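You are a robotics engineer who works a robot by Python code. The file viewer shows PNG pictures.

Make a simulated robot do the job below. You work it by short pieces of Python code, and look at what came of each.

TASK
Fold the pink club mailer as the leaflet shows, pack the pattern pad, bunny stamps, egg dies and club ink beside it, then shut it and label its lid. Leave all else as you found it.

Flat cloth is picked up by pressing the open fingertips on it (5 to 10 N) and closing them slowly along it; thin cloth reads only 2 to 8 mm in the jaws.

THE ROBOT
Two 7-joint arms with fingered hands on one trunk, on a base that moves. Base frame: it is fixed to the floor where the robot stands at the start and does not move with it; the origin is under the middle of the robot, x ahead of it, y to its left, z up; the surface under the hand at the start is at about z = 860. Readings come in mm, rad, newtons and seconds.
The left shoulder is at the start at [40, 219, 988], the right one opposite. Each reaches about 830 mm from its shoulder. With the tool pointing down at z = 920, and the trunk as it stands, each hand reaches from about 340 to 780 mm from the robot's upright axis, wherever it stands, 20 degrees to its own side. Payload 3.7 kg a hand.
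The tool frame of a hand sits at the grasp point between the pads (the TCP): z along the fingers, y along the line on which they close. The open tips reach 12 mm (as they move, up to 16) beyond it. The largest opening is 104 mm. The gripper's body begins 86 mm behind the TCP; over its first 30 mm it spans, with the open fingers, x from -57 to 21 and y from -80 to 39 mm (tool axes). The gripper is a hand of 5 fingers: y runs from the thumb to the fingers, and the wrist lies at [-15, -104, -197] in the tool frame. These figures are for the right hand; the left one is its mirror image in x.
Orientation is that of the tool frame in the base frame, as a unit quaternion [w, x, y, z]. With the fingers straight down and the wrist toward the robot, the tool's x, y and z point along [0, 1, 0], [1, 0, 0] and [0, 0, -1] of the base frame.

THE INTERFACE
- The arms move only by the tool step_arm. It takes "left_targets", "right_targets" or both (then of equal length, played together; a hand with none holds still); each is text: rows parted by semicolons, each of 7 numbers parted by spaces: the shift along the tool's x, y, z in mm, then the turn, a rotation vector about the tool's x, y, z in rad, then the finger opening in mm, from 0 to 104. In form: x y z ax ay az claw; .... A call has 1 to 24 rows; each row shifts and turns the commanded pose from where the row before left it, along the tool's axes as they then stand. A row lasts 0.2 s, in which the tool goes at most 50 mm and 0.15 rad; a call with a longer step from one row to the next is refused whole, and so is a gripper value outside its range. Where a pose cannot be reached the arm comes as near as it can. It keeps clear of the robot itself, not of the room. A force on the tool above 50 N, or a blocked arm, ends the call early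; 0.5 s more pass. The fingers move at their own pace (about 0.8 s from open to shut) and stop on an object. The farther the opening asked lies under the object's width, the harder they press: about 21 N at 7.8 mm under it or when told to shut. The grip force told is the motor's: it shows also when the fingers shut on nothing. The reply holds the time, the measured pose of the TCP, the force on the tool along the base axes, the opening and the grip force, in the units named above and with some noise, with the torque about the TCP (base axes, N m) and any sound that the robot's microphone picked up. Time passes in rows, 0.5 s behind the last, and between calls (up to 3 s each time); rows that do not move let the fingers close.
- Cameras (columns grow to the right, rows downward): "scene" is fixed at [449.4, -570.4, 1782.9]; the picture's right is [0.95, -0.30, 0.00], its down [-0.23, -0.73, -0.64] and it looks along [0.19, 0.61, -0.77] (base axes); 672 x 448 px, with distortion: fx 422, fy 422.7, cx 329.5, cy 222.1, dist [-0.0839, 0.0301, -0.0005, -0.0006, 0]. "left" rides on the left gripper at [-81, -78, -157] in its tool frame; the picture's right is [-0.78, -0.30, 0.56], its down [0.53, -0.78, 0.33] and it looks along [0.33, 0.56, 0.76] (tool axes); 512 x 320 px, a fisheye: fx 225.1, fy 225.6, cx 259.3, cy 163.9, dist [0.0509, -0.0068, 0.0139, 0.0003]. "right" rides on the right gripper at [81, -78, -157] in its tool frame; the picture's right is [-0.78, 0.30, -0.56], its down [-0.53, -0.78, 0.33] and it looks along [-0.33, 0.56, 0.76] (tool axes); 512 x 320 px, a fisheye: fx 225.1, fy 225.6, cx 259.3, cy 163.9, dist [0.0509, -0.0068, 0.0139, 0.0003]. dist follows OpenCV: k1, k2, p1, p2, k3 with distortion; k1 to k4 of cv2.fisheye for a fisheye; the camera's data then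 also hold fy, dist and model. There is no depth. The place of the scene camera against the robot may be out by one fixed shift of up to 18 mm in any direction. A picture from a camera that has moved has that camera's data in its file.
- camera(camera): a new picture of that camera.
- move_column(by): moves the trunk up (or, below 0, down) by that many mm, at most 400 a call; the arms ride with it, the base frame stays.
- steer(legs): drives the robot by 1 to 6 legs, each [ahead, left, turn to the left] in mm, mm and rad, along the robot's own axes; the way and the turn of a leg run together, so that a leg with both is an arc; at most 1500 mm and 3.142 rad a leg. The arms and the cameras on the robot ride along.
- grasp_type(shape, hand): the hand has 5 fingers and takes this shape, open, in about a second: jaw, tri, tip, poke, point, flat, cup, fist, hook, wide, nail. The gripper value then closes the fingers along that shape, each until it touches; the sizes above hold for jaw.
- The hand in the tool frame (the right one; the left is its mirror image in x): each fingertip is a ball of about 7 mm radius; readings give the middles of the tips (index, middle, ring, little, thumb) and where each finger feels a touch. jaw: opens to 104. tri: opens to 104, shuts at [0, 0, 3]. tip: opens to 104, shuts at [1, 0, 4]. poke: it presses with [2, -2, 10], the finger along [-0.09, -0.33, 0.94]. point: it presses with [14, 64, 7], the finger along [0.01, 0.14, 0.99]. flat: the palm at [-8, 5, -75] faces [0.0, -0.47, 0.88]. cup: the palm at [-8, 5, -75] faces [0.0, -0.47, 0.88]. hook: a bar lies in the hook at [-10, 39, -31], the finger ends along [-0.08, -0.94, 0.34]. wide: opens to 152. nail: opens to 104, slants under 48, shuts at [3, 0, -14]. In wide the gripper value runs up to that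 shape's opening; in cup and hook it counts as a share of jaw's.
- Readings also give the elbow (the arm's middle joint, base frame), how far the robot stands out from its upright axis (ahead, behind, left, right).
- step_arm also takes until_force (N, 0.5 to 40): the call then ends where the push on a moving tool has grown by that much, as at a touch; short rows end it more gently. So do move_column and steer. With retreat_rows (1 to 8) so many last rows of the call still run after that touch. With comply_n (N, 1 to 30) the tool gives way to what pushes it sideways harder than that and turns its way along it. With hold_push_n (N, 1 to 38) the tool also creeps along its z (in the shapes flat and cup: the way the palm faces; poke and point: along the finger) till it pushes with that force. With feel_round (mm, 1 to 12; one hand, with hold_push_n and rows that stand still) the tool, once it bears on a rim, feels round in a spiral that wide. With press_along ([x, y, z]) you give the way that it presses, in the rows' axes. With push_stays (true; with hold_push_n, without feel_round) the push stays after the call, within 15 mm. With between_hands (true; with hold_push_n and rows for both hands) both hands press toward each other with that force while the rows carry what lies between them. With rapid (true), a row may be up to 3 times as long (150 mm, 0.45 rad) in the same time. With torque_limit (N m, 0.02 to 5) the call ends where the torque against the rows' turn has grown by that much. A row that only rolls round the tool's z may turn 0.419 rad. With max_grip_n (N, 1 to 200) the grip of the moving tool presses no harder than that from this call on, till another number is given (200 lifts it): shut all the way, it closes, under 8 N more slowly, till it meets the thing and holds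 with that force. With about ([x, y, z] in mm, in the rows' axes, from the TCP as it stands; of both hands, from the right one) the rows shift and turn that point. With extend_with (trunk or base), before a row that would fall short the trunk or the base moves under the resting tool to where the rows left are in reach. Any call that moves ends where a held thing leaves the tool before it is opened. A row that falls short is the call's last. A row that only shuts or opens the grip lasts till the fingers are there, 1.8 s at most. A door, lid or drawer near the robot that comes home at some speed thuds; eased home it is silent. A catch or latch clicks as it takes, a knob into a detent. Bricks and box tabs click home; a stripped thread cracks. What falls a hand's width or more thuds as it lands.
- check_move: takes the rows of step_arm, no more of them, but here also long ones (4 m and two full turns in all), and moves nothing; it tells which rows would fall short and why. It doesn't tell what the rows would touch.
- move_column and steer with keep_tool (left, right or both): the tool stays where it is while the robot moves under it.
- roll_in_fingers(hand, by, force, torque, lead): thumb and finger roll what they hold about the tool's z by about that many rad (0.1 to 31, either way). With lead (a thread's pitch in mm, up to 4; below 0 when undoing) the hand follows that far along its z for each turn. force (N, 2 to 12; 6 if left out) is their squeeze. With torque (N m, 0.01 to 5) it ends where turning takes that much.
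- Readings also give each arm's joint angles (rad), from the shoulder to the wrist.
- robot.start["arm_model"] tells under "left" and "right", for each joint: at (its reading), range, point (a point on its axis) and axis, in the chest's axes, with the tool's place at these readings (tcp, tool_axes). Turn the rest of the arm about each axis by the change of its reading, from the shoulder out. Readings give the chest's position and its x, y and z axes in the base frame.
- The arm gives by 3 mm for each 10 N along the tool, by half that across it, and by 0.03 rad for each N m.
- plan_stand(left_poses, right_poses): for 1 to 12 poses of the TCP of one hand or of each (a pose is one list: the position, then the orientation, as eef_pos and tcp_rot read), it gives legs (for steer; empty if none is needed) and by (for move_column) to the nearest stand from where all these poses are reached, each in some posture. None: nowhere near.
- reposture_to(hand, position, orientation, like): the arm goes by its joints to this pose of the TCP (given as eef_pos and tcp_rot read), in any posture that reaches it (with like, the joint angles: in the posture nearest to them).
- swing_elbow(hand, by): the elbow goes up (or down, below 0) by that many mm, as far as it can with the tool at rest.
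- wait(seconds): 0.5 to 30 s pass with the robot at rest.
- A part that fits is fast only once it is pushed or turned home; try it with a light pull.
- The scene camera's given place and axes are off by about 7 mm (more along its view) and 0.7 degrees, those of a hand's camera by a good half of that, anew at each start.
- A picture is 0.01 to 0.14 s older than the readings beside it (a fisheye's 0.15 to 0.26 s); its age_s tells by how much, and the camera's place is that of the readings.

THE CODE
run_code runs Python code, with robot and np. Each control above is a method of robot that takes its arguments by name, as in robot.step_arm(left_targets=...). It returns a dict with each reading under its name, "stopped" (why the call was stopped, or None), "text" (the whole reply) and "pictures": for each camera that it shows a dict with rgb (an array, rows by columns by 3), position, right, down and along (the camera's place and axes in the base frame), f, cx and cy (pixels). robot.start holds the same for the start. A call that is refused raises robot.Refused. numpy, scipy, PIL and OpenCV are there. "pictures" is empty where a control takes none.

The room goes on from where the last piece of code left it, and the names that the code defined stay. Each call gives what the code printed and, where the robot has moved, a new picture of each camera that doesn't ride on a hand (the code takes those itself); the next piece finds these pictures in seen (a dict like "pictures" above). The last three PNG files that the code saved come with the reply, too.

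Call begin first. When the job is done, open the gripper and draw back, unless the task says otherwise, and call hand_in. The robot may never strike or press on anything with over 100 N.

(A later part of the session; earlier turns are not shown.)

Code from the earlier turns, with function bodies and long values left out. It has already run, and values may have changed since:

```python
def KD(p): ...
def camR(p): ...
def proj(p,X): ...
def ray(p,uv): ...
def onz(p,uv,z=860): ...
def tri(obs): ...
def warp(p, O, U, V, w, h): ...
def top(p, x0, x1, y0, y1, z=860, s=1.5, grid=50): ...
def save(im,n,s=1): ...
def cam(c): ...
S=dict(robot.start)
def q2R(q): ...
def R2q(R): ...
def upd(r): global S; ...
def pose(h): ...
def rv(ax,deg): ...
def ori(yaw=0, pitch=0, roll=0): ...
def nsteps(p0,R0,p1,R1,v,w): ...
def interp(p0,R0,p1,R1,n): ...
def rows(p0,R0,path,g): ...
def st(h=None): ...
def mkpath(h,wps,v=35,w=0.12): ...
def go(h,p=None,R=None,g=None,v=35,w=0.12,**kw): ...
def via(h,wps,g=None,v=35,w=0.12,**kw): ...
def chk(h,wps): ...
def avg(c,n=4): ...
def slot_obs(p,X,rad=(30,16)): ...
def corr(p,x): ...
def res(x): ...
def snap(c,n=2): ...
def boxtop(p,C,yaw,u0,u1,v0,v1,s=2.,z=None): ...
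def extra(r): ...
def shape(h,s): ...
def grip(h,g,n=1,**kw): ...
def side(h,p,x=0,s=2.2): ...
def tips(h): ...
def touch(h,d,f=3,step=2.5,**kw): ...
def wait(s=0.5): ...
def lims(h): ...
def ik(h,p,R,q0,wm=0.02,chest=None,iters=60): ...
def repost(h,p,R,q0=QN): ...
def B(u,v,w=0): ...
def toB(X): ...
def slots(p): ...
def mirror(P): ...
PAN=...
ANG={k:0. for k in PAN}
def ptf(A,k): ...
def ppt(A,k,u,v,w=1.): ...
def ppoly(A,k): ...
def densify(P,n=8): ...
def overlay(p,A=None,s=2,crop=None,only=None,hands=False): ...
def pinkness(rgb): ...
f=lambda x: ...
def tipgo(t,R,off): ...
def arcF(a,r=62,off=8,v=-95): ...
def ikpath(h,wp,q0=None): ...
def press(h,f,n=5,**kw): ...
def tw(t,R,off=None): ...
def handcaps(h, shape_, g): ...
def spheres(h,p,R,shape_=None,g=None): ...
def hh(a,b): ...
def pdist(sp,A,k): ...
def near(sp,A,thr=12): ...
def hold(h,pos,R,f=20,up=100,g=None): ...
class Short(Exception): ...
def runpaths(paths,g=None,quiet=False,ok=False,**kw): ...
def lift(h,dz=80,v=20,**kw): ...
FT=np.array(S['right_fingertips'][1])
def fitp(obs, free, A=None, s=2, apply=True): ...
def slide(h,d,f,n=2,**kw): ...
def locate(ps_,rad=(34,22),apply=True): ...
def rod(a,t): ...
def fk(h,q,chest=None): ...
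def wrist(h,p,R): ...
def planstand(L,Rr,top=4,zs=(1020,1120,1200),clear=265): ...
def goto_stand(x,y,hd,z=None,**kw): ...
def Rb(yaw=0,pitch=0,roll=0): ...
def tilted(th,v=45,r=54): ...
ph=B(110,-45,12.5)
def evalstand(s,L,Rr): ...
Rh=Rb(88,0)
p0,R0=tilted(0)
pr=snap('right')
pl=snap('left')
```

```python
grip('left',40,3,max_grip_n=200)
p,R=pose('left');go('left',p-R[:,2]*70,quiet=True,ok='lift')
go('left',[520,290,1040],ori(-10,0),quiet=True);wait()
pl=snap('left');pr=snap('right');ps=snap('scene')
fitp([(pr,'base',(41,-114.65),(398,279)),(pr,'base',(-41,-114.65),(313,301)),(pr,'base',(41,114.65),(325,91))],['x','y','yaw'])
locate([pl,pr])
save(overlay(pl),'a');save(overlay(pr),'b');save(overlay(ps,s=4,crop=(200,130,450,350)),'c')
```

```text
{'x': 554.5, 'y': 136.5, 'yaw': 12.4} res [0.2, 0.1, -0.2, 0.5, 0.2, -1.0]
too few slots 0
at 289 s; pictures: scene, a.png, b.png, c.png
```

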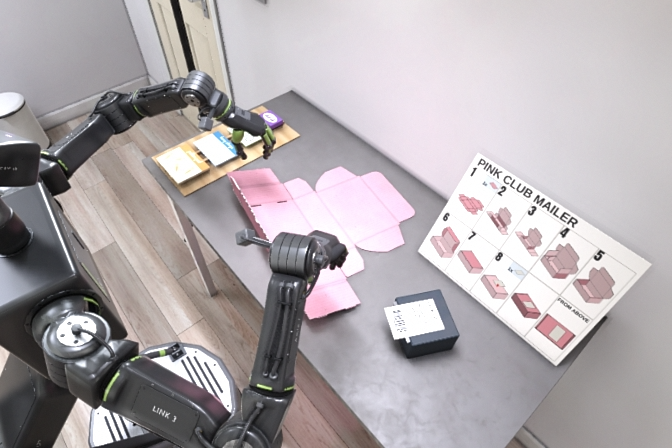

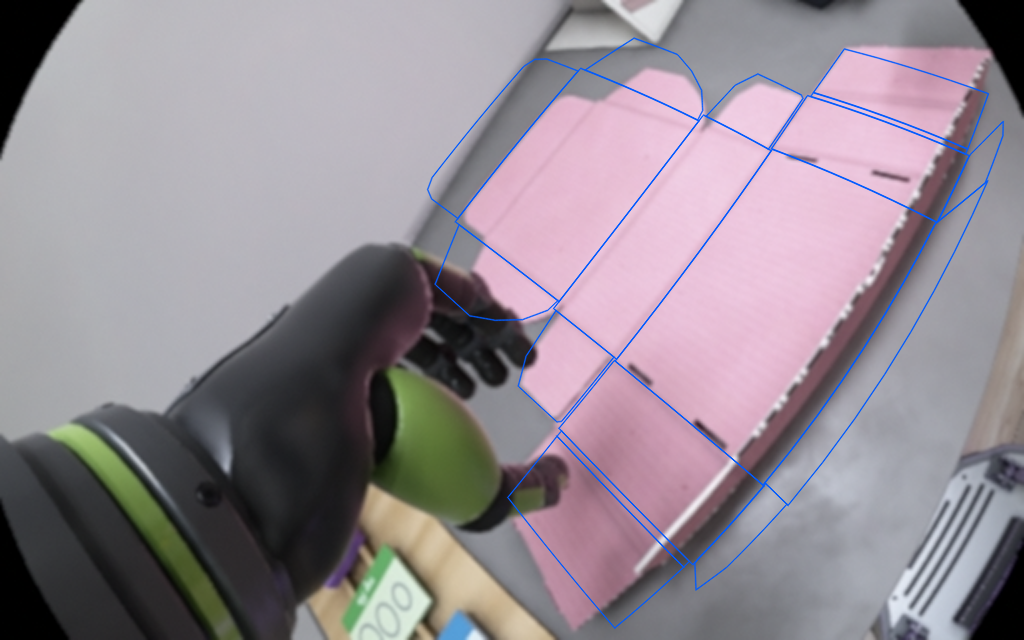

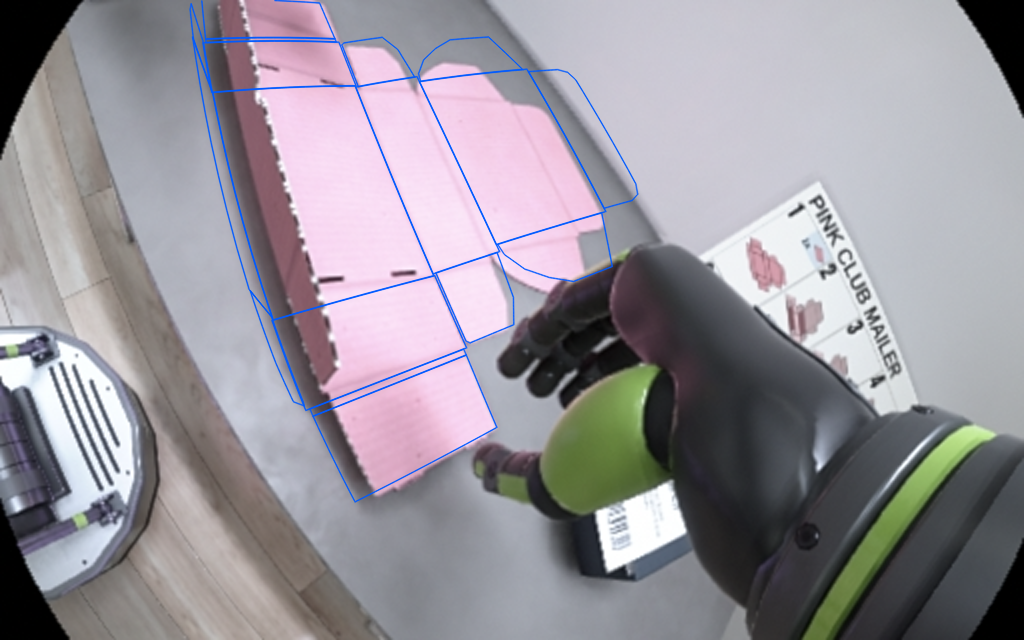

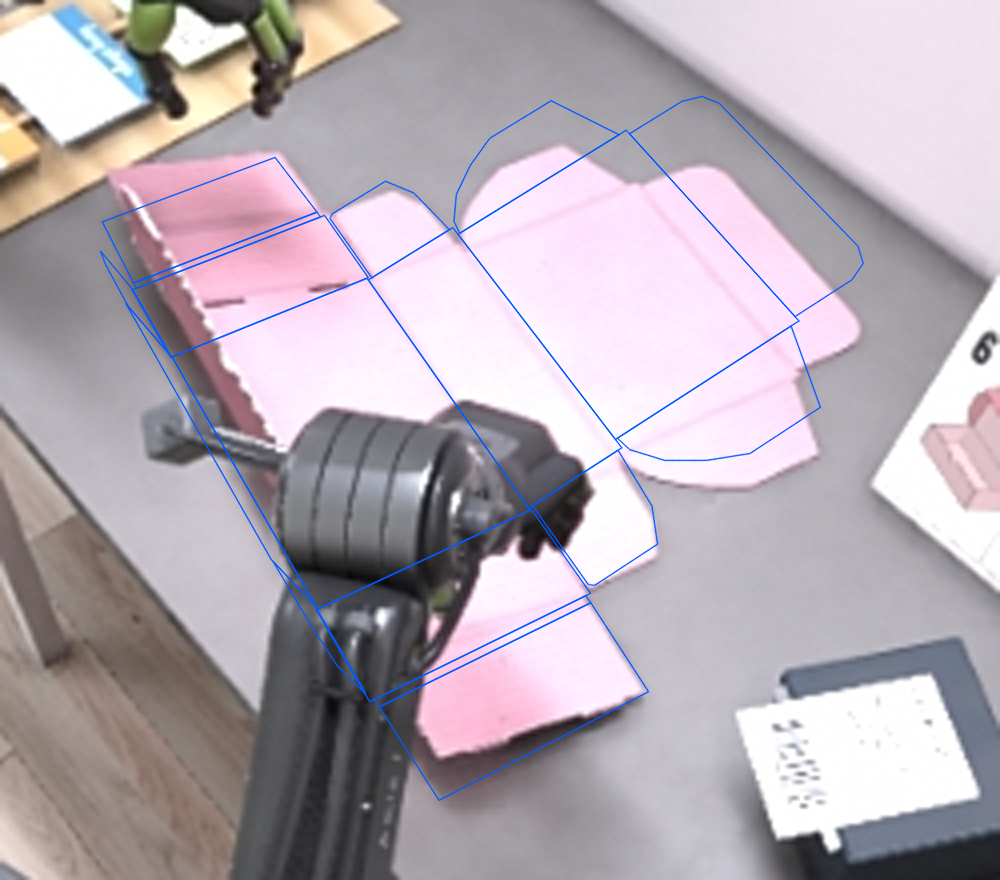

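```python
def ptf(A,k):
    par,hp,d,_=PAN[k]
    if par is None:
        R=rv('y',A.get('tilt',0));hp=np.array([77,0,1.]);return R,hp-R@hp
    R0,t0=ptf(A,par); hp=np.array([*hp,1.0]); R=rod(np.cross([*d,0.],[0,0,1.]),np.radians(A.get(k,0)))
    return R0@R,R0@(hp-R@hp)+t0
ANG['tilt']=17;ANG['B']=17
cs=((200,130),4)
fitp([(ps,'WL',(271,173),(564,146),*cs),(ps,'WR',(271,-173),(819,453),*cs),(ps,'base',(41,114.65),(327,287),*cs),(ps,'base',(-41,114.65),(224,302),*cs),
(pl,'base',(41,114.65),(641,374)),(pl,'base',(-41,114.65),(710,433)),(pl,'base',(-41,-114.65),(891,176)),(pl,'base',(41,-114.65),(802,158)),(pr,'base',(41,-114.65),(404,273)),(pr,'base',(41,114.65),(333,83))],['x','y','yaw','tilt','B'])
save(overlay(pl),'a');save(overlay(ps,s=4,crop=(200,130,450,350)),'c')
```

```text
{'x': 555.7, 'y': 137.2, 'yaw': 11.5, 'tilt': 17.8, 'B': 18.2} res [-0.1, 0.0, 0.0, -0.0, 0.8, 0.1, 0.4, 0.1, -0.2, -0.0, 0.1, 0.5, -0.2, -0.1, 0.3, -0.2, 0.0, 0.4, -0.3, -0.7]
at 289 s; pictures: a.png, c.png
```

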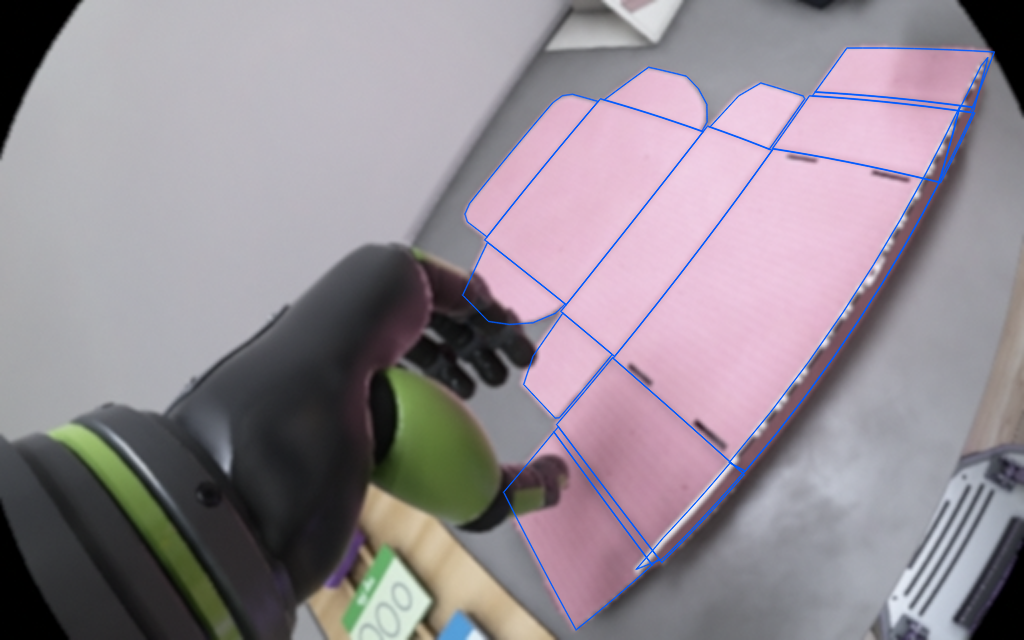

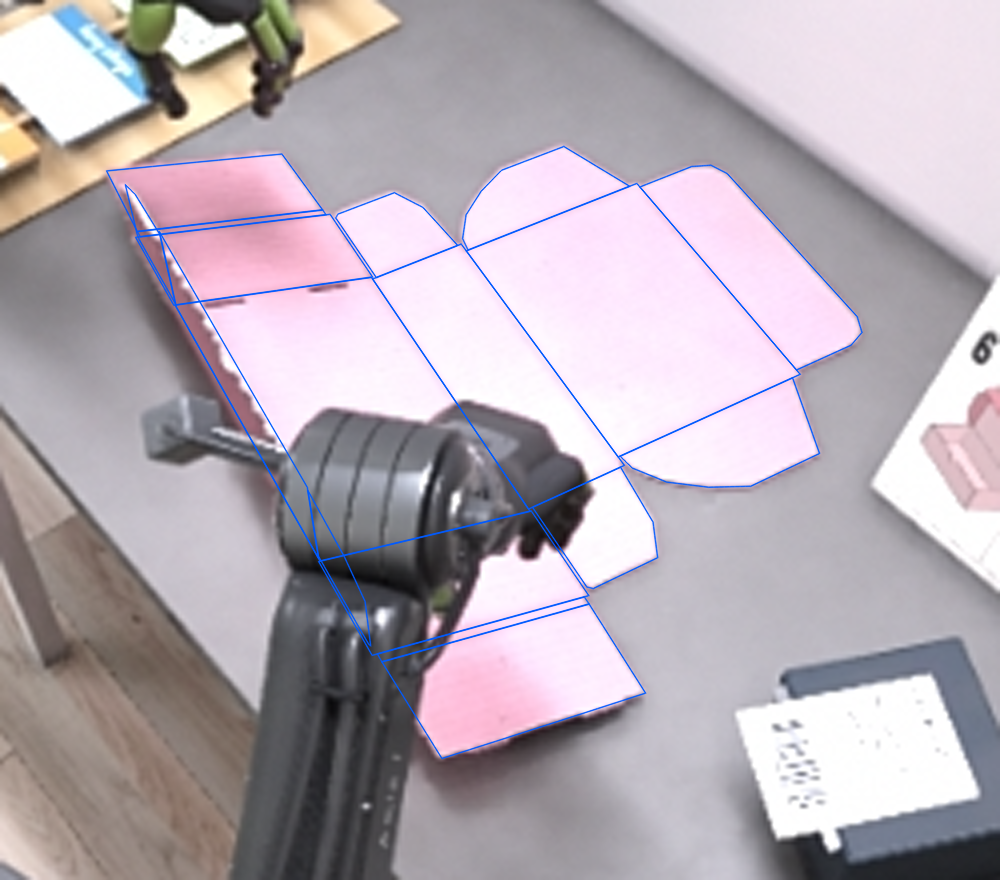

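```python
def FTh(h): return FT*np.array([-1 if h=='left' else 1,1,1])
def arcS(sg,a,r=56,off=8,u=-30,v0=197,w0=1):
    a=np.radians(a); return B(u,sg*(v0+r*np.cos(a)+off*np.sin(a)),w0+r*np.sin(a)-off*np.cos(a))
sg=-1;hl,hp_='right','left'
Rl=Rb(-sg*85,12);Rp=Rb(sg*8,0);pp=B(12,sg*158,12.5)
spp=spheres(hp_,pp,Rp,'jaw',20)
print('presser vs tilted',near(spheres(hp_,pp+[0,0,30],Rp,'jaw',20),ANG,30))
print('under',near(spheres(hl,*tw(B(-38,sg*260,10),Rl,FTh(hl)),'flat'),ANG,30))
for a in (20,40,65):
    A=dict(ANG,tilt=0,SR=a/2,IR=a/2);sp=spheres(hl,*tw(arcS(sg,a),Rl,FTh(hl)),'flat')
    print(a,hh(sp,spp),'lifter:',near(sp,A),' presser:',near(spp,A))
Lw=[(pp,Rp)];Rw=[tw(B(-38,sg*290,10),Rl,FTh(hl)),tw(arcS(sg,65),Rl,FTh(hl))]
for s in [(27,2,20,1120),(60,-60,0,1120),(100,-100,10,1120),(100,-150,15,1120),(80,-80,-5,1120)]: evalstand(s,Lw,Rw)
```

```text
presser vs tilted base 21@[28, 17, 0]; OR 3@[0, -18, 3]; SR 27@[-6, 17, 4] | low 32
under IR 6@[-32, 87, -36] | low 3
20 82.3 lifter: IR -5@[-11, 93, -32] | low 6  presser: base 10@[28, 17, 0]; OR -0@[-6, 17, 4] | low 2
40 72.9 lifter: IR -0@[-12, 106, -19] | low 24  presser: base 10@[28, 17, 0]; OR -0@[-6, 17, 4] | low 2
65 51.2 lifter: IR -0@[-12, 106, -19] | low 41  presser: base 10@[28, 17, 0]; OR -0@[-6, 17, 4] | low 2
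(27, 2, 20, 1120) clear 372 l0.11(q4 1.0) r0.49(q4 1.2) r0.57(q4 1.4)
(60, -60, 0, 1120) clear 365 l0.49(q4 1.7) r0.52(q4 1.2) r0.60(q4 1.3)
(100, -100, 10, 1120) clear 344 l0.52(q4 1.8) r0.70(q4 1.6) r0.76(q4 1.7)
(100, -150, 15, 1120) clear 363 l0.59(q4 1.8) r0.80(q4 1.7) r0.73(q4 1.8)
(80, -80, -5, 1120) clear 355 l0.43(q4 1.9) r0.55(q4 1.2) r0.63(q4 1.3)
at 289 s; pictures: none, as the robot has not moved
```

```python
goto_stand(60,-60,4);st()
shape('right','flat');grip('left',20,1)
via('right',[tw(B(-38,sg*300,120),Rl,FTh(hl)),tw(B(-38,sg*295,11),Rl,FTh(hl))],quiet=True)
FT=np.array(S['right_fingertips'][1]);print(FT)
via('right',[tw(B(-38,sg*258,10),Rl,FTh(hl))],v=10);print(toB(tips('right')))
via('left',[(pp+[0,0,150],Rp),(pp+[0,0,40],Rp)],quiet=True)
go('left',pp+[0,0,6],Rp,v=6)
press('left',22,n=7,push_stays=True);st('right')
A=dict(ANG,tilt=0,SR=8,IR=8)
save(overlay(snap('left'),A),'a');save(overlay(snap('right'),A),'b')
```

```text
stand [64.6, -61.3, 0.062] [66.3, -62.0, 1122.0]
L [ 612.9   81.8 1040.7] z [0.01, -0.01, -1.0] y [0.9, -0.44, 0.01] F [0.2, 0.1, -0.2] w 40.3 gf 0.1 elb [344.5, 349.9, 1118.3]
R [ 549.8 -317.9 1052.7] z [-0.0, -0.0, -1.0] y [0.82, 0.57, -0.0] F [-0.4, -0.3, 0.3] w 26.9 gf 0.0 elb [289.7, -542.7, 1081.3]
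[-11.3 106.2 -19.7]
R [ 570.9 -223.8  829.4] z [-0.02, 0.2, -0.98] y [-0.11, 0.97, 0.21] F [0.1, -0.2, 0.0] w 95.9 gf 0.0 elb [321.5, -461.0, 968.6]
[[ -61.7 -266.8   12.1]
 [ -37.3 -258.2    9. ]
 [ -16.6 -269.9   10.7]
 [   2.9 -294.4   19.6]
 [ -93.3 -307.    26.1]]
L [597.1 -14.1 879.1] z [0.0, 0.0, -1.0] y [1.0, 0.06, 0.0] F [-0.1, 0.1, 1.0] w 21.1 gf 0.1 elb [379.6, 268.6, 1060.0]
L [596.8 -15.1 875.7] z [-0.0, -0.01, -1.0] y [1.0, 0.06, -0.0] F [-2.6, 1.6, 22.3] w 20.5 gf 0.0 elb [382.1, 267.8, 1057.4]
R [ 570.3 -226.8  830.2] z [-0.02, 0.2, -0.98] y [-0.11, 0.97, 0.21] F [1.4, -0.9, -1.2] w 95.9 gf 0.1 elb [324.5, -460.9, 968.9]
at 304 s; pictures: scene, a.png, b.png
```

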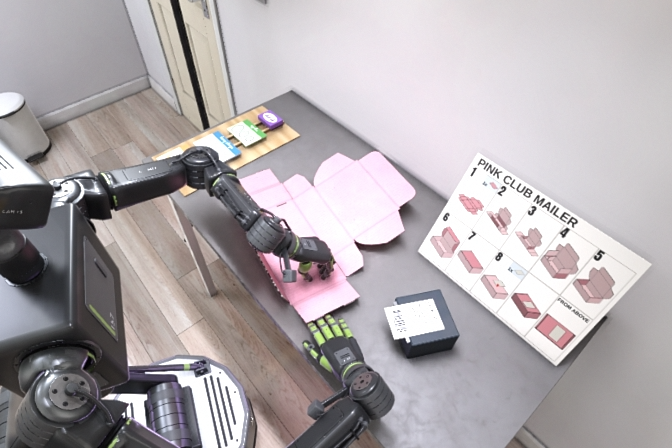

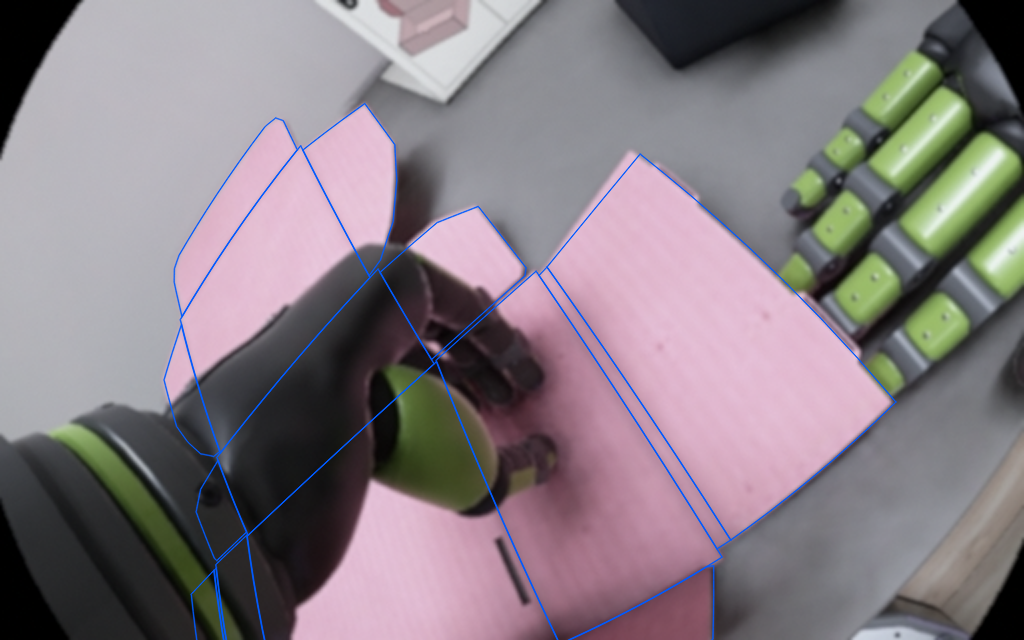

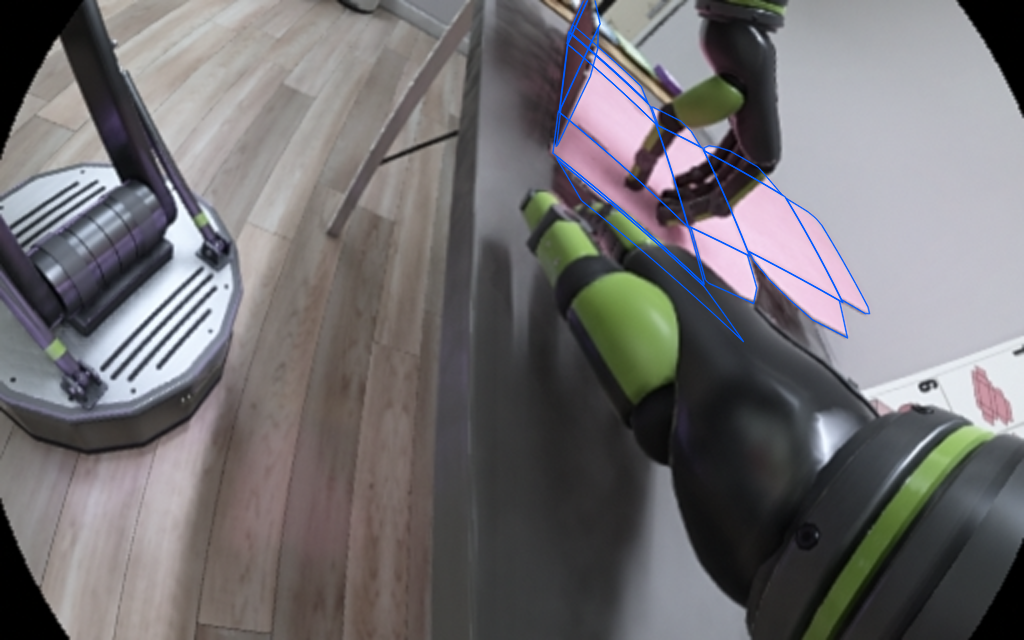

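```python
for angs in ([25,40],[55,65,75]):
    via('right',[tw(arcS(sg,a,55),Rl,FTh(hl)) for a in angs],v=8,quiet=True);wait();st('right')
A=dict(ANG,tilt=0,SR=37,IR=37)
save(overlay(snap('left'),A),'a')
via('right',[tw(arcS(sg,a,58),Rl,FTh(hl)) for a in (60,40,25)]+[tw(B(-30,sg*295,25),Rl,FTh(hl))],v=8,quiet=True);wait(1)
A=dict(ANG,tilt=0,SR=20,IR=20)
pl=snap('left');pr=snap('right')
save(overlay(pl,A),'b');save(overlay(pr,A),'c')
```

```text
R [ 572.2 -206.7  850. ] z [-0.03, 0.21, -0.98] y [-0.11, 0.97, 0.21] F [-0.7, -0.4, -2.3] w 95.9 gf 0.1 elb [333.6, -454.1, 972.0]
R [ 571.  -185.4  872.8] z [-0.02, 0.21, -0.98] y [-0.1, 0.97, 0.21] F [1.3, -1.6, -0.7] w 95.9 gf 0.1 elb [344.9, -444.6, 977.1]
at 313 s; pictures: scene, a.png, b.png, c.png
```

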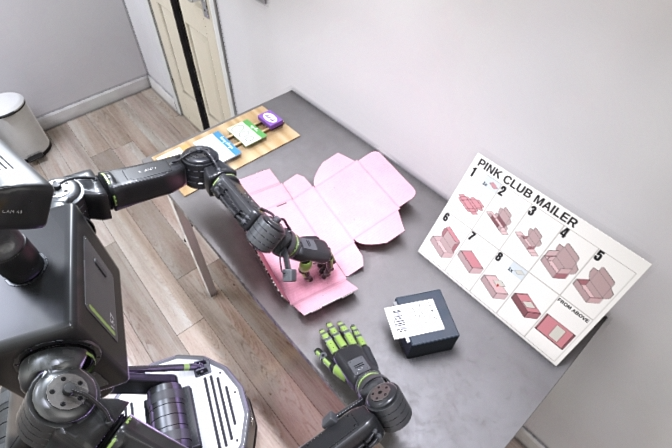

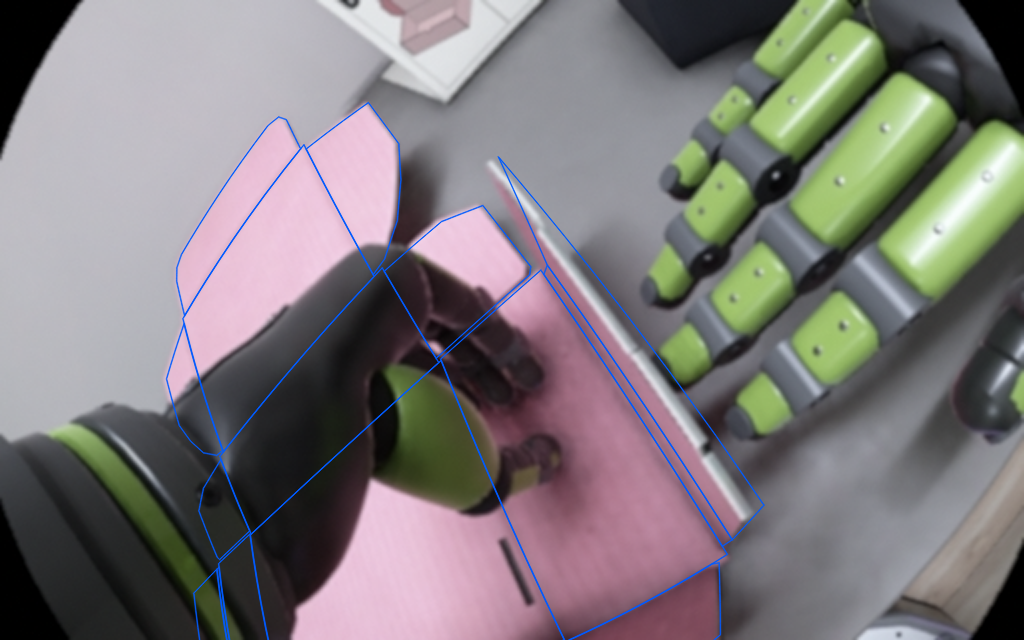

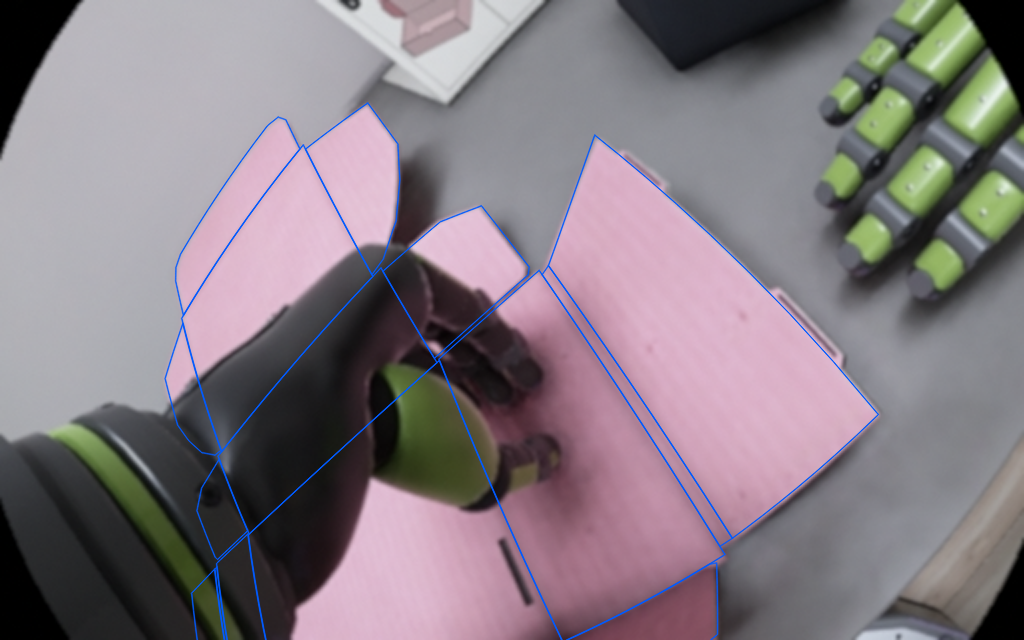

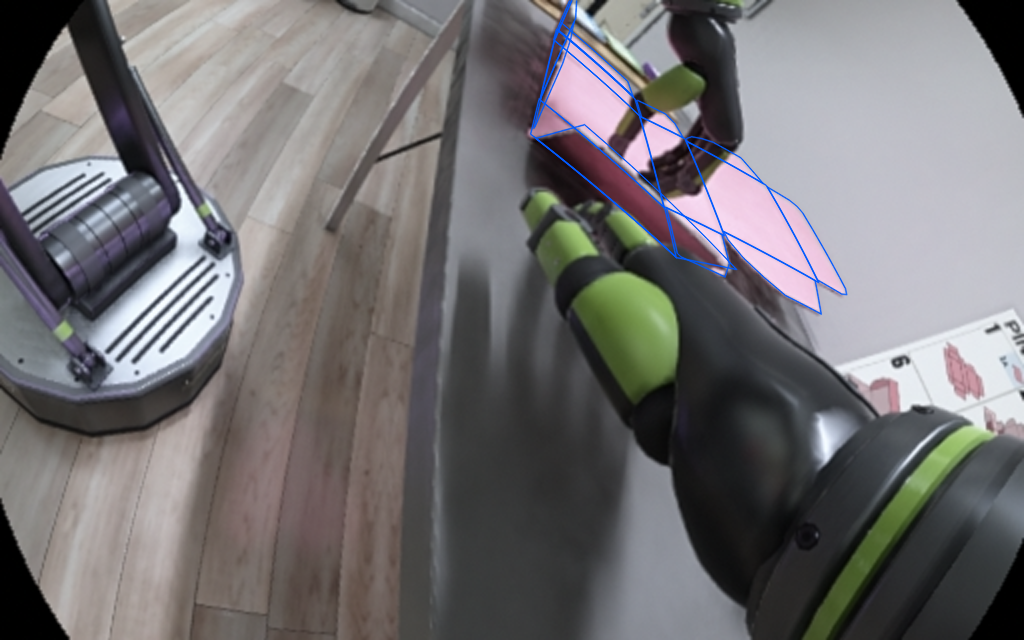

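```python
ANG['SR']=ANG['IR']=20
lift('right',170);lift('left',40,v=6);lift('left',150)
shape('right','jaw');grip('right',20,2)
go('left',B(-20,60,220),Rb(0,0),quiet=True);go('right',B(-60,-200,220),Rb(20,0),quiet=True)
goto_stand(26,127,19)
go('right',B(-20,-40,170),Rb(10,0),quiet=True);go('left',B(-20,330,170),Rb(0,0),quiet=True);wait()
pl=snap('left');pr=snap('right');ps=snap('scene')
save(overlay(pl),'a');save(overlay(pr),'b')
sg=1;Rl=Rb(-sg*85,12)
sp=spheres('left',*tw(B(-38,sg*258,10),Rl,FTh('left')),'flat');Q=toB(sp[0])
for v in (325,350,375,420): print(v,(Q[:,2]-sp[1])[Q[:,1]+sp[1]>v].min())
```

```text
stand [26.6, 123.8, 0.334] [26.4, 125.5, 1120.8]
325 20.698024458427426
350 23.46443625472125
375 28.529960176299255
420 39.336942045876754
at 333 s; pictures: scene, a.png, b.png
```

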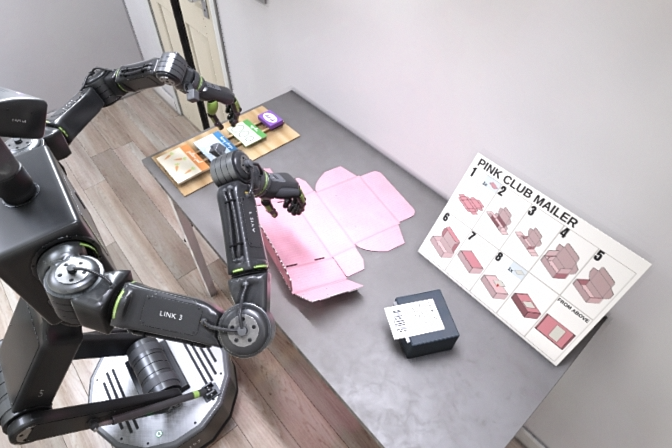

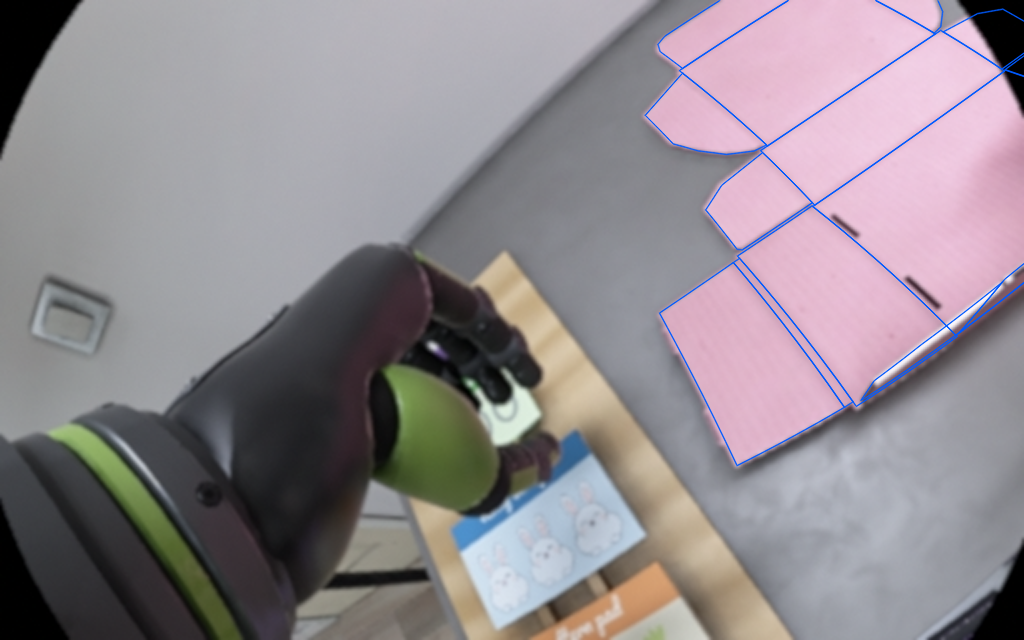

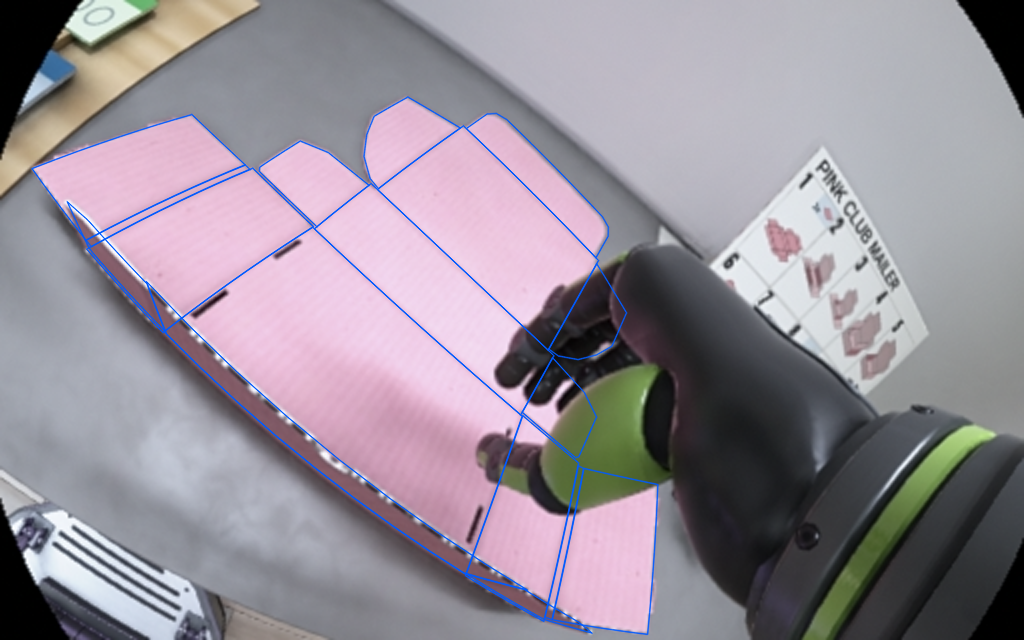

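```python
go('left',B(20,520,170),Rb(0,0),quiet=True);wait();I1=snap('left',3)
go('left',B(130,560,190),Rb(-10,0),quiet=True);wait();I2=snap('left',3)
go('left',B(-20,330,170),Rb(0,0),quiet=True)
save(I1['rgb'],'a',2.5);save(I2['rgb'],'b',2.5)
```

```text
>> left hand out of reach, approached as far as the arm can: row 4 (row 4: the arm is stretched; short by 9.0 mm and 0.017 rad)
L [ 564.7  709.4 1051.2] z [-0.0, -0.0, -1.0] y [1.0, 0.04, -0.0] F [-0.1, 0.3, -0.3] w 21.4 gf 0.0 elb [232.9, 538.8, 1191.0]
R [ 543.6   92.7 1030. ] z [-0.0, 0.0, -1.0] y [0.93, 0.36, 0.0] F [0.7, -0.5, -0.1] w 20.1 gf 0.1 elb [412.5, -218.7, 1092.0]
Traceback (most recent call last):
  File "code48", line 3, in <module>
    go('left',B(130,560,190),Rb(-10,0),quiet=True);wait();I2=snap('left',3)
    ~~^^^^^^^^^^^^^^^^^^^^^^^^^^^^^^^^^^^^^^^^^^^^
  File "code3", line 64, in go
    return runpaths({h:mkpath(h,[(p,R)],v,w)},None if g is None else {h:g},**kw)
  File "code27", line 13, in runpaths
    if 'out of reach' in r['text'] and not ok: st(); raise Short('fell short')
                                                     ^^^^^^^^^^^^^^^^^^^^^^^^^
Short: fell short
at 337 s; pictures: scene
```

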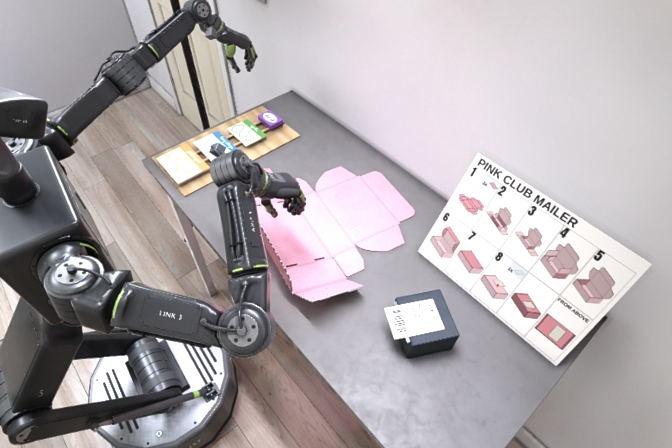

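```python
wait();I2=snap('left',3)
go('left',B(-20,330,170),Rb(0,0),quiet=True)
save(I1['rgb'],'a',2.5);save(I2['rgb'],'b',2.5)
```

```text
at 340 s; pictures: scene, a.png, b.png
```

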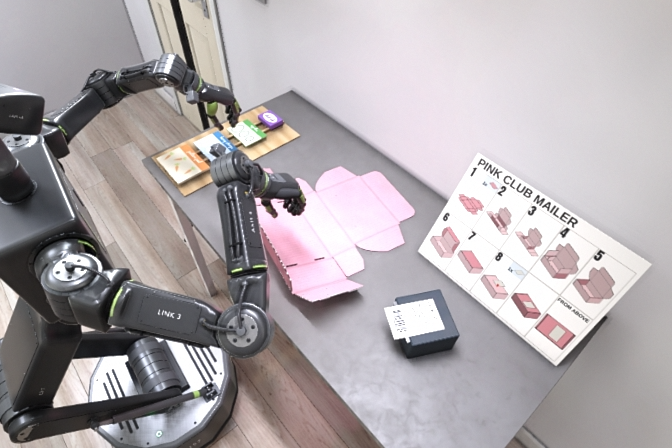

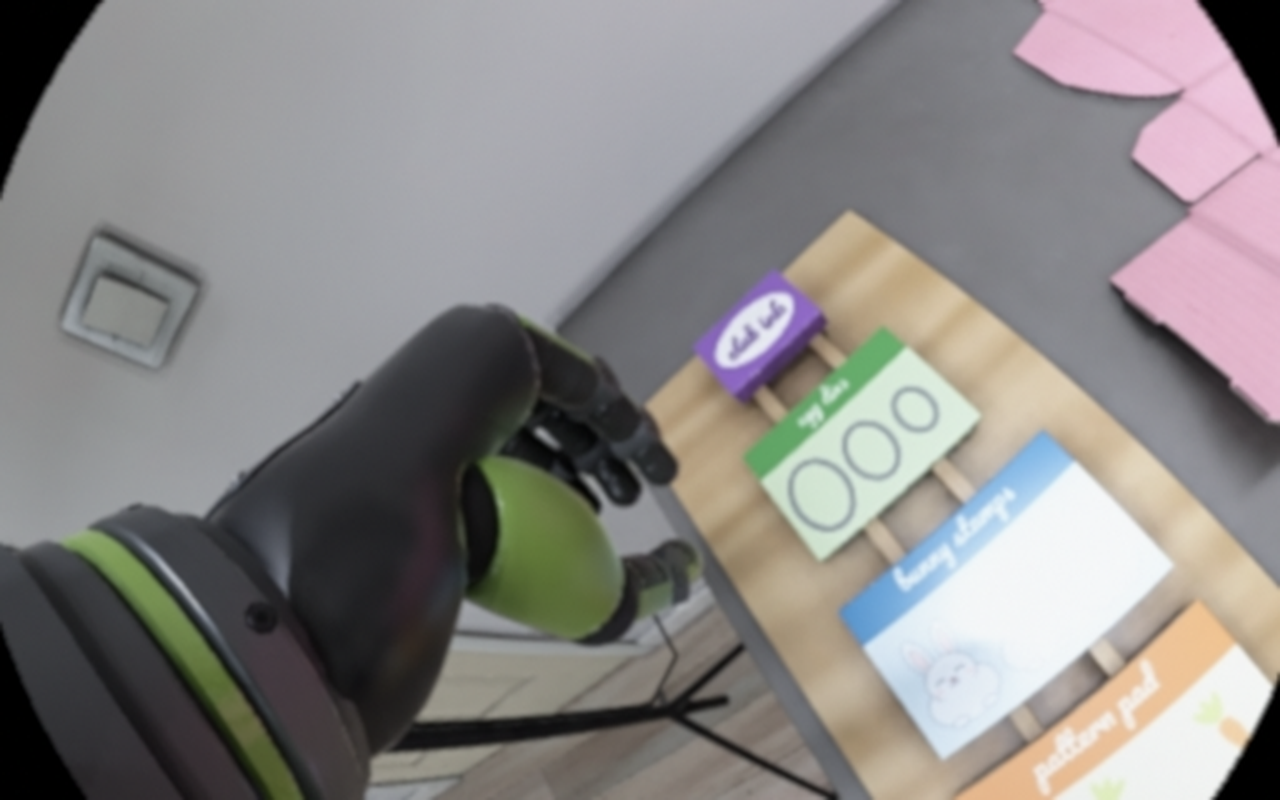

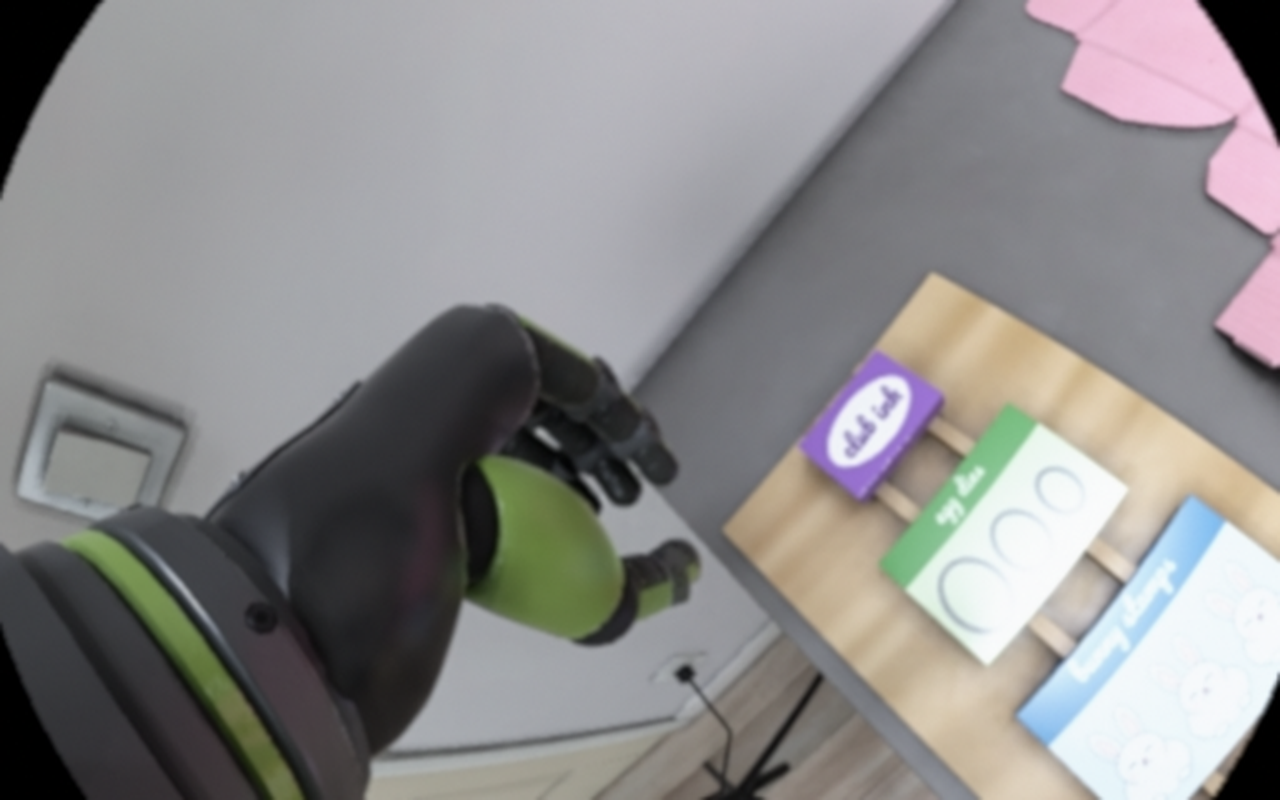

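```python
def px(u,s): return (np.array(u,float)+0.5)/s-0.5
ITEM={}
for n,ob in {'bunnyFR':[(I1,(1043,431),2.5),(I2,(1192,495),2.5),(pl,(577,430),2)],'bunnyFL':[(I1,(838,610),2.5),(I2,(1017,714),2.5),(pl,(451,528),2)],'bunnyNR':[(I1,(1174,567),2.5),(pl,(647,535),2)],'bunnyNL':[(I1,(942,760),2.5),(pl,(497,629),2)],
 'eggFR':[(I1,(885,326),2.5),(I2,(1008,403),2.5)],'eggFL':[(I1,(743,455),2.5),(I2,(880,564),2.5)],'eggNR':[(I1,(981,413),2.5),(I2,(1129,488),2.5)],'eggNL':[(I1,(820,560),2.5),(I2,(987,666),2.5)],
 'inkFR':[(I1,(776,270),2.5),(I2,(877,350),2.5)],'inkFL':[(I1,(694,347),2.5),(I2,(800,444),2.5)],'inkNR':[(I1,(824,312),2.5),(I2,(943,395),2.5)],'inkNL':[(I1,(737,396),2.5),(I2,(860,498),2.5)],
 'padFR':[(I1,(1200,600),2.5),(pl,(656,561),2)],'boardFR':[(I1,(849,209),2.5),(I2,(932,271),2.5),(pl,(506,251),2)]}.items():
    X,e=tri([(p,px(u,s)) for p,u,s in ob]);ITEM[n]=X;print(n,X,toB(X),np.abs(e).max())
```

```text
bunnyFR [497.4 500.8 880.9] [ 15.3 367.9  19.4] 0.9
bunnyFL [441.9 634.3 882. ] [-12.6 509.9  20.5] 1.0
bunnyNR [410.5 463.1 880.4] [-77.4 348.3  18.9] 0.2
bunnyNL [354.  597.2 882.4] [-106.1  491.    20.9] 0.4
eggFR [594.9 561.1 878.6] [122.8 407.6  17.1] 0.8
eggFL [546.9 669.4 884.7] [ 97.3 523.3  23.2] 0.9
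eggNR [517.7 530.  887.1] [ 41.  392.5  25.6] 1.1
eggNL [471.5 638.5 882.8] [ 17.3 508.   21.3] 1.0
inkFR [663.  612.8 889.6] [199.8 444.7  28.1] 0.6
inkFL [631.7 682.7 893.1] [183.  519.4  31.6] 0.2
inkNR [616.  592.7 888.5] [149.7 434.4  27. ] 0.8
inkNL [586.7 664.1 885.4] [135.3 510.2  23.9] 0.8
padFR [392.1 458.3 887. ] [-96.4 347.3  25.5] 0.1
boardFR [707.2 549.1 862.5] [230.4 373.5   1. ] 0.7
at 340 s; pictures: none, as the robot has not moved
```

```python
sg=1;hl,hp_='left','right'
Rl=Rb(-85,0);Rp=Rb(8,0);pp=B(12,158,12.5)
sp=spheres('left',*tw(B(-38,sg*286,11),Rl,FTh('left')),'flat');Q=toB(sp[0])
print([(v,round((Q[:,2]-sp[1])[Q[:,1]+sp[1]>v].min())) for v in (325,345,375,420)])
ikpath('left',[tw(B(-38,sg*286,11),Rl,FTh('left'))]);ikpath('right',[(pp,Rp)])
shape('left','flat')
via(hl,[tw(B(-38,sg*286,140),Rl,FTh(hl))],quiet=True)
via(hl,[tw(B(-38,sg*286,11),Rl,FTh(hl))],quiet=True,v=15);print(S['left_fingertips'])
via(hl,[tw(B(-38,sg*259,10),Rl,FTh(hl))],v=10);print(toB(tips(hl)))
via(hp_,[(pp+[0,0,150],Rp),(pp+[0,0,40],Rp)],quiet=True)
go(hp_,pp+[0,0,6],Rp,v=6)
press(hp_,22,n=7,push_stays=True);st(hl)
A=dict(ANG,tilt=0,SL=8,IL=8)
save(overlay(snap('left'),A),'a');save(overlay(snap('right'),A),'b')
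```

```text
[(325, 20), (345, 35), (375, 45), (420, 63)]
[420.6 508.5 852.8] [1.09, 0.84, -1.04, 1.37, 1.83, -1.41, -1.21] err 0.0 0.0 m 0.6 [ 112.5  623.2 1033.2]
[536.  294.4 874. ] [1.37, 0.32, -1.49, 1.65, 0.75, -1.44, 1.35] err 0.0 0.0 m 0.57 [ 447.   -48.  1066.7]
[[-12.1, 96.6, -24.9], [11.3, 105.7, -18.9], [32.9, 96.7, -23.6], [54.0, 74.9, -36.2], [-40.6, 56.1, -47.2]]
L [425.5 482.  850.5] z [0.01, 0.0, -1.0] y [0.28, -0.96, -0.0] F [0.4, -0.1, 0.3] w 0.2 gf 0.1 elb [118.0, 618.4, 1018.5]
[[-62.7 266.5  13.5]
 [-38.5 259.5   7.6]
 [-17.8 270.3  12.5]
 [  1.2 293.9  25.3]
 [-94.8 304.2  35.8]]
R [536.3 294.  880.7] z [-0.01, 0.01, -1.0] y [0.94, 0.33, -0.0] F [0.4, -1.2, 1.5] w 19.7 gf 0.1 elb [433.5, -46.1, 1028.3]
R [534.4 295.2 874.5] z [-0.01, 0.01, -1.0] y [0.94, 0.34, -0.0] F [-3.1, -1.7, 23.7] w 19.6 gf 1.4 elb [432.8, -44.5, 1021.4]
L [423.4 481.6 849.4] z [0.0, 0.0, -1.0] y [0.29, -0.96, -0.0] F [0.0, 1.8, -0.5] w 0.2 gf 0.1 elb [117.6, 618.9, 1017.0]
at 354 s; pictures: scene, a.png, b.png
```

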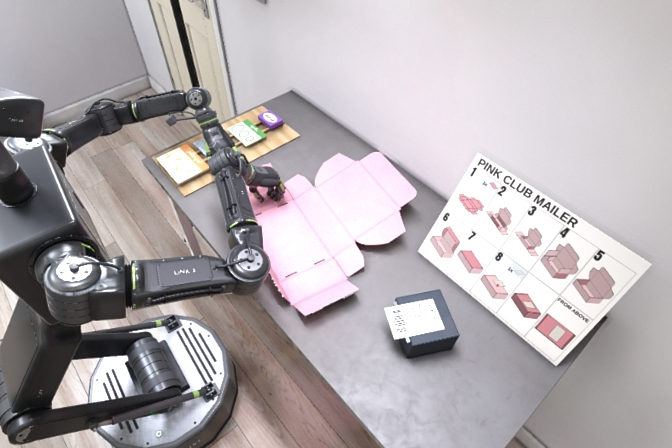

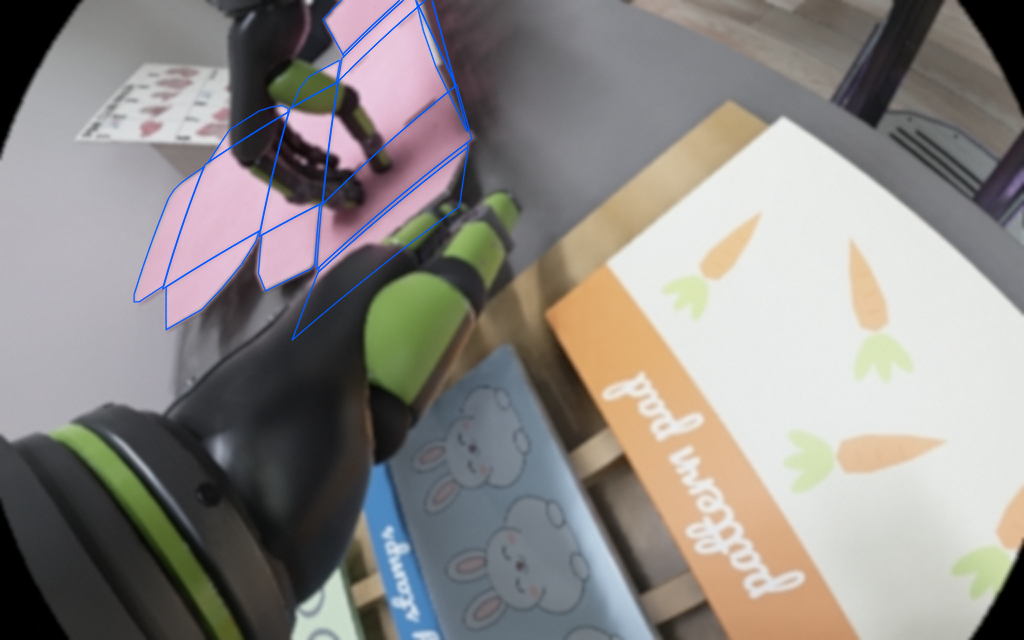

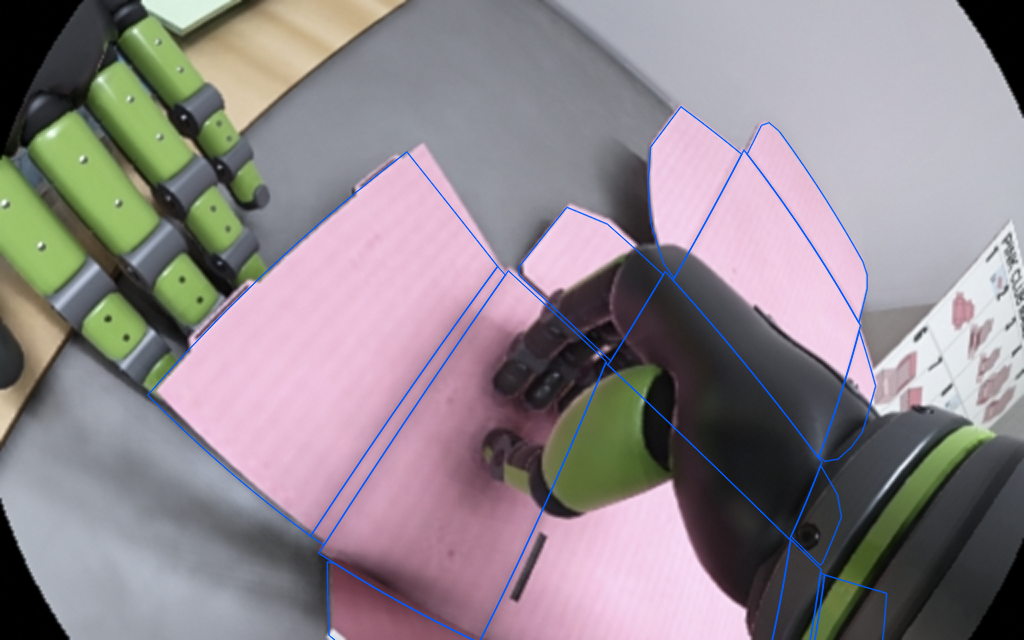

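```python
for angs in ([25,40],[55,65,75]):
    via(hl,[tw(arcS(sg,a,54),Rl,FTh(hl)) for a in angs],v=8,quiet=True);wait();st(hl)
via(hl,[tw(arcS(sg,a,58),Rl,FTh(hl)) for a in (60,40,30)]+[tw(B(-30,sg*285,40),Rl,FTh(hl)),tw(B(-30,sg*295,120),Rl,FTh(hl))],v=10,quiet=True);wait(1)
ANG['SL']=ANG['IL']=20
A=dict(ANG,tilt=0)
pl=snap('left');pr=snap('right')
save(overlay(pl,A),'b');save(overlay(pr,A),'c')
```

```text
L [435.  469.5 872.1] z [0.01, 0.0, -1.0] y [0.28, -0.96, -0.0] F [-0.9, 1.6, -0.3] w 96.0 gf 0.0 elb [132.5, 612.7, 1024.0]
L [443.8 445.4 894.4] z [-0.0, 0.0, -1.0] y [0.28, -0.96, -0.0] F [0.1, 1.6, -1.1] w 0.1 gf 0.0 elb [147.2, 606.4, 1029.7]
at 365 s; pictures: scene, b.png, c.png
```

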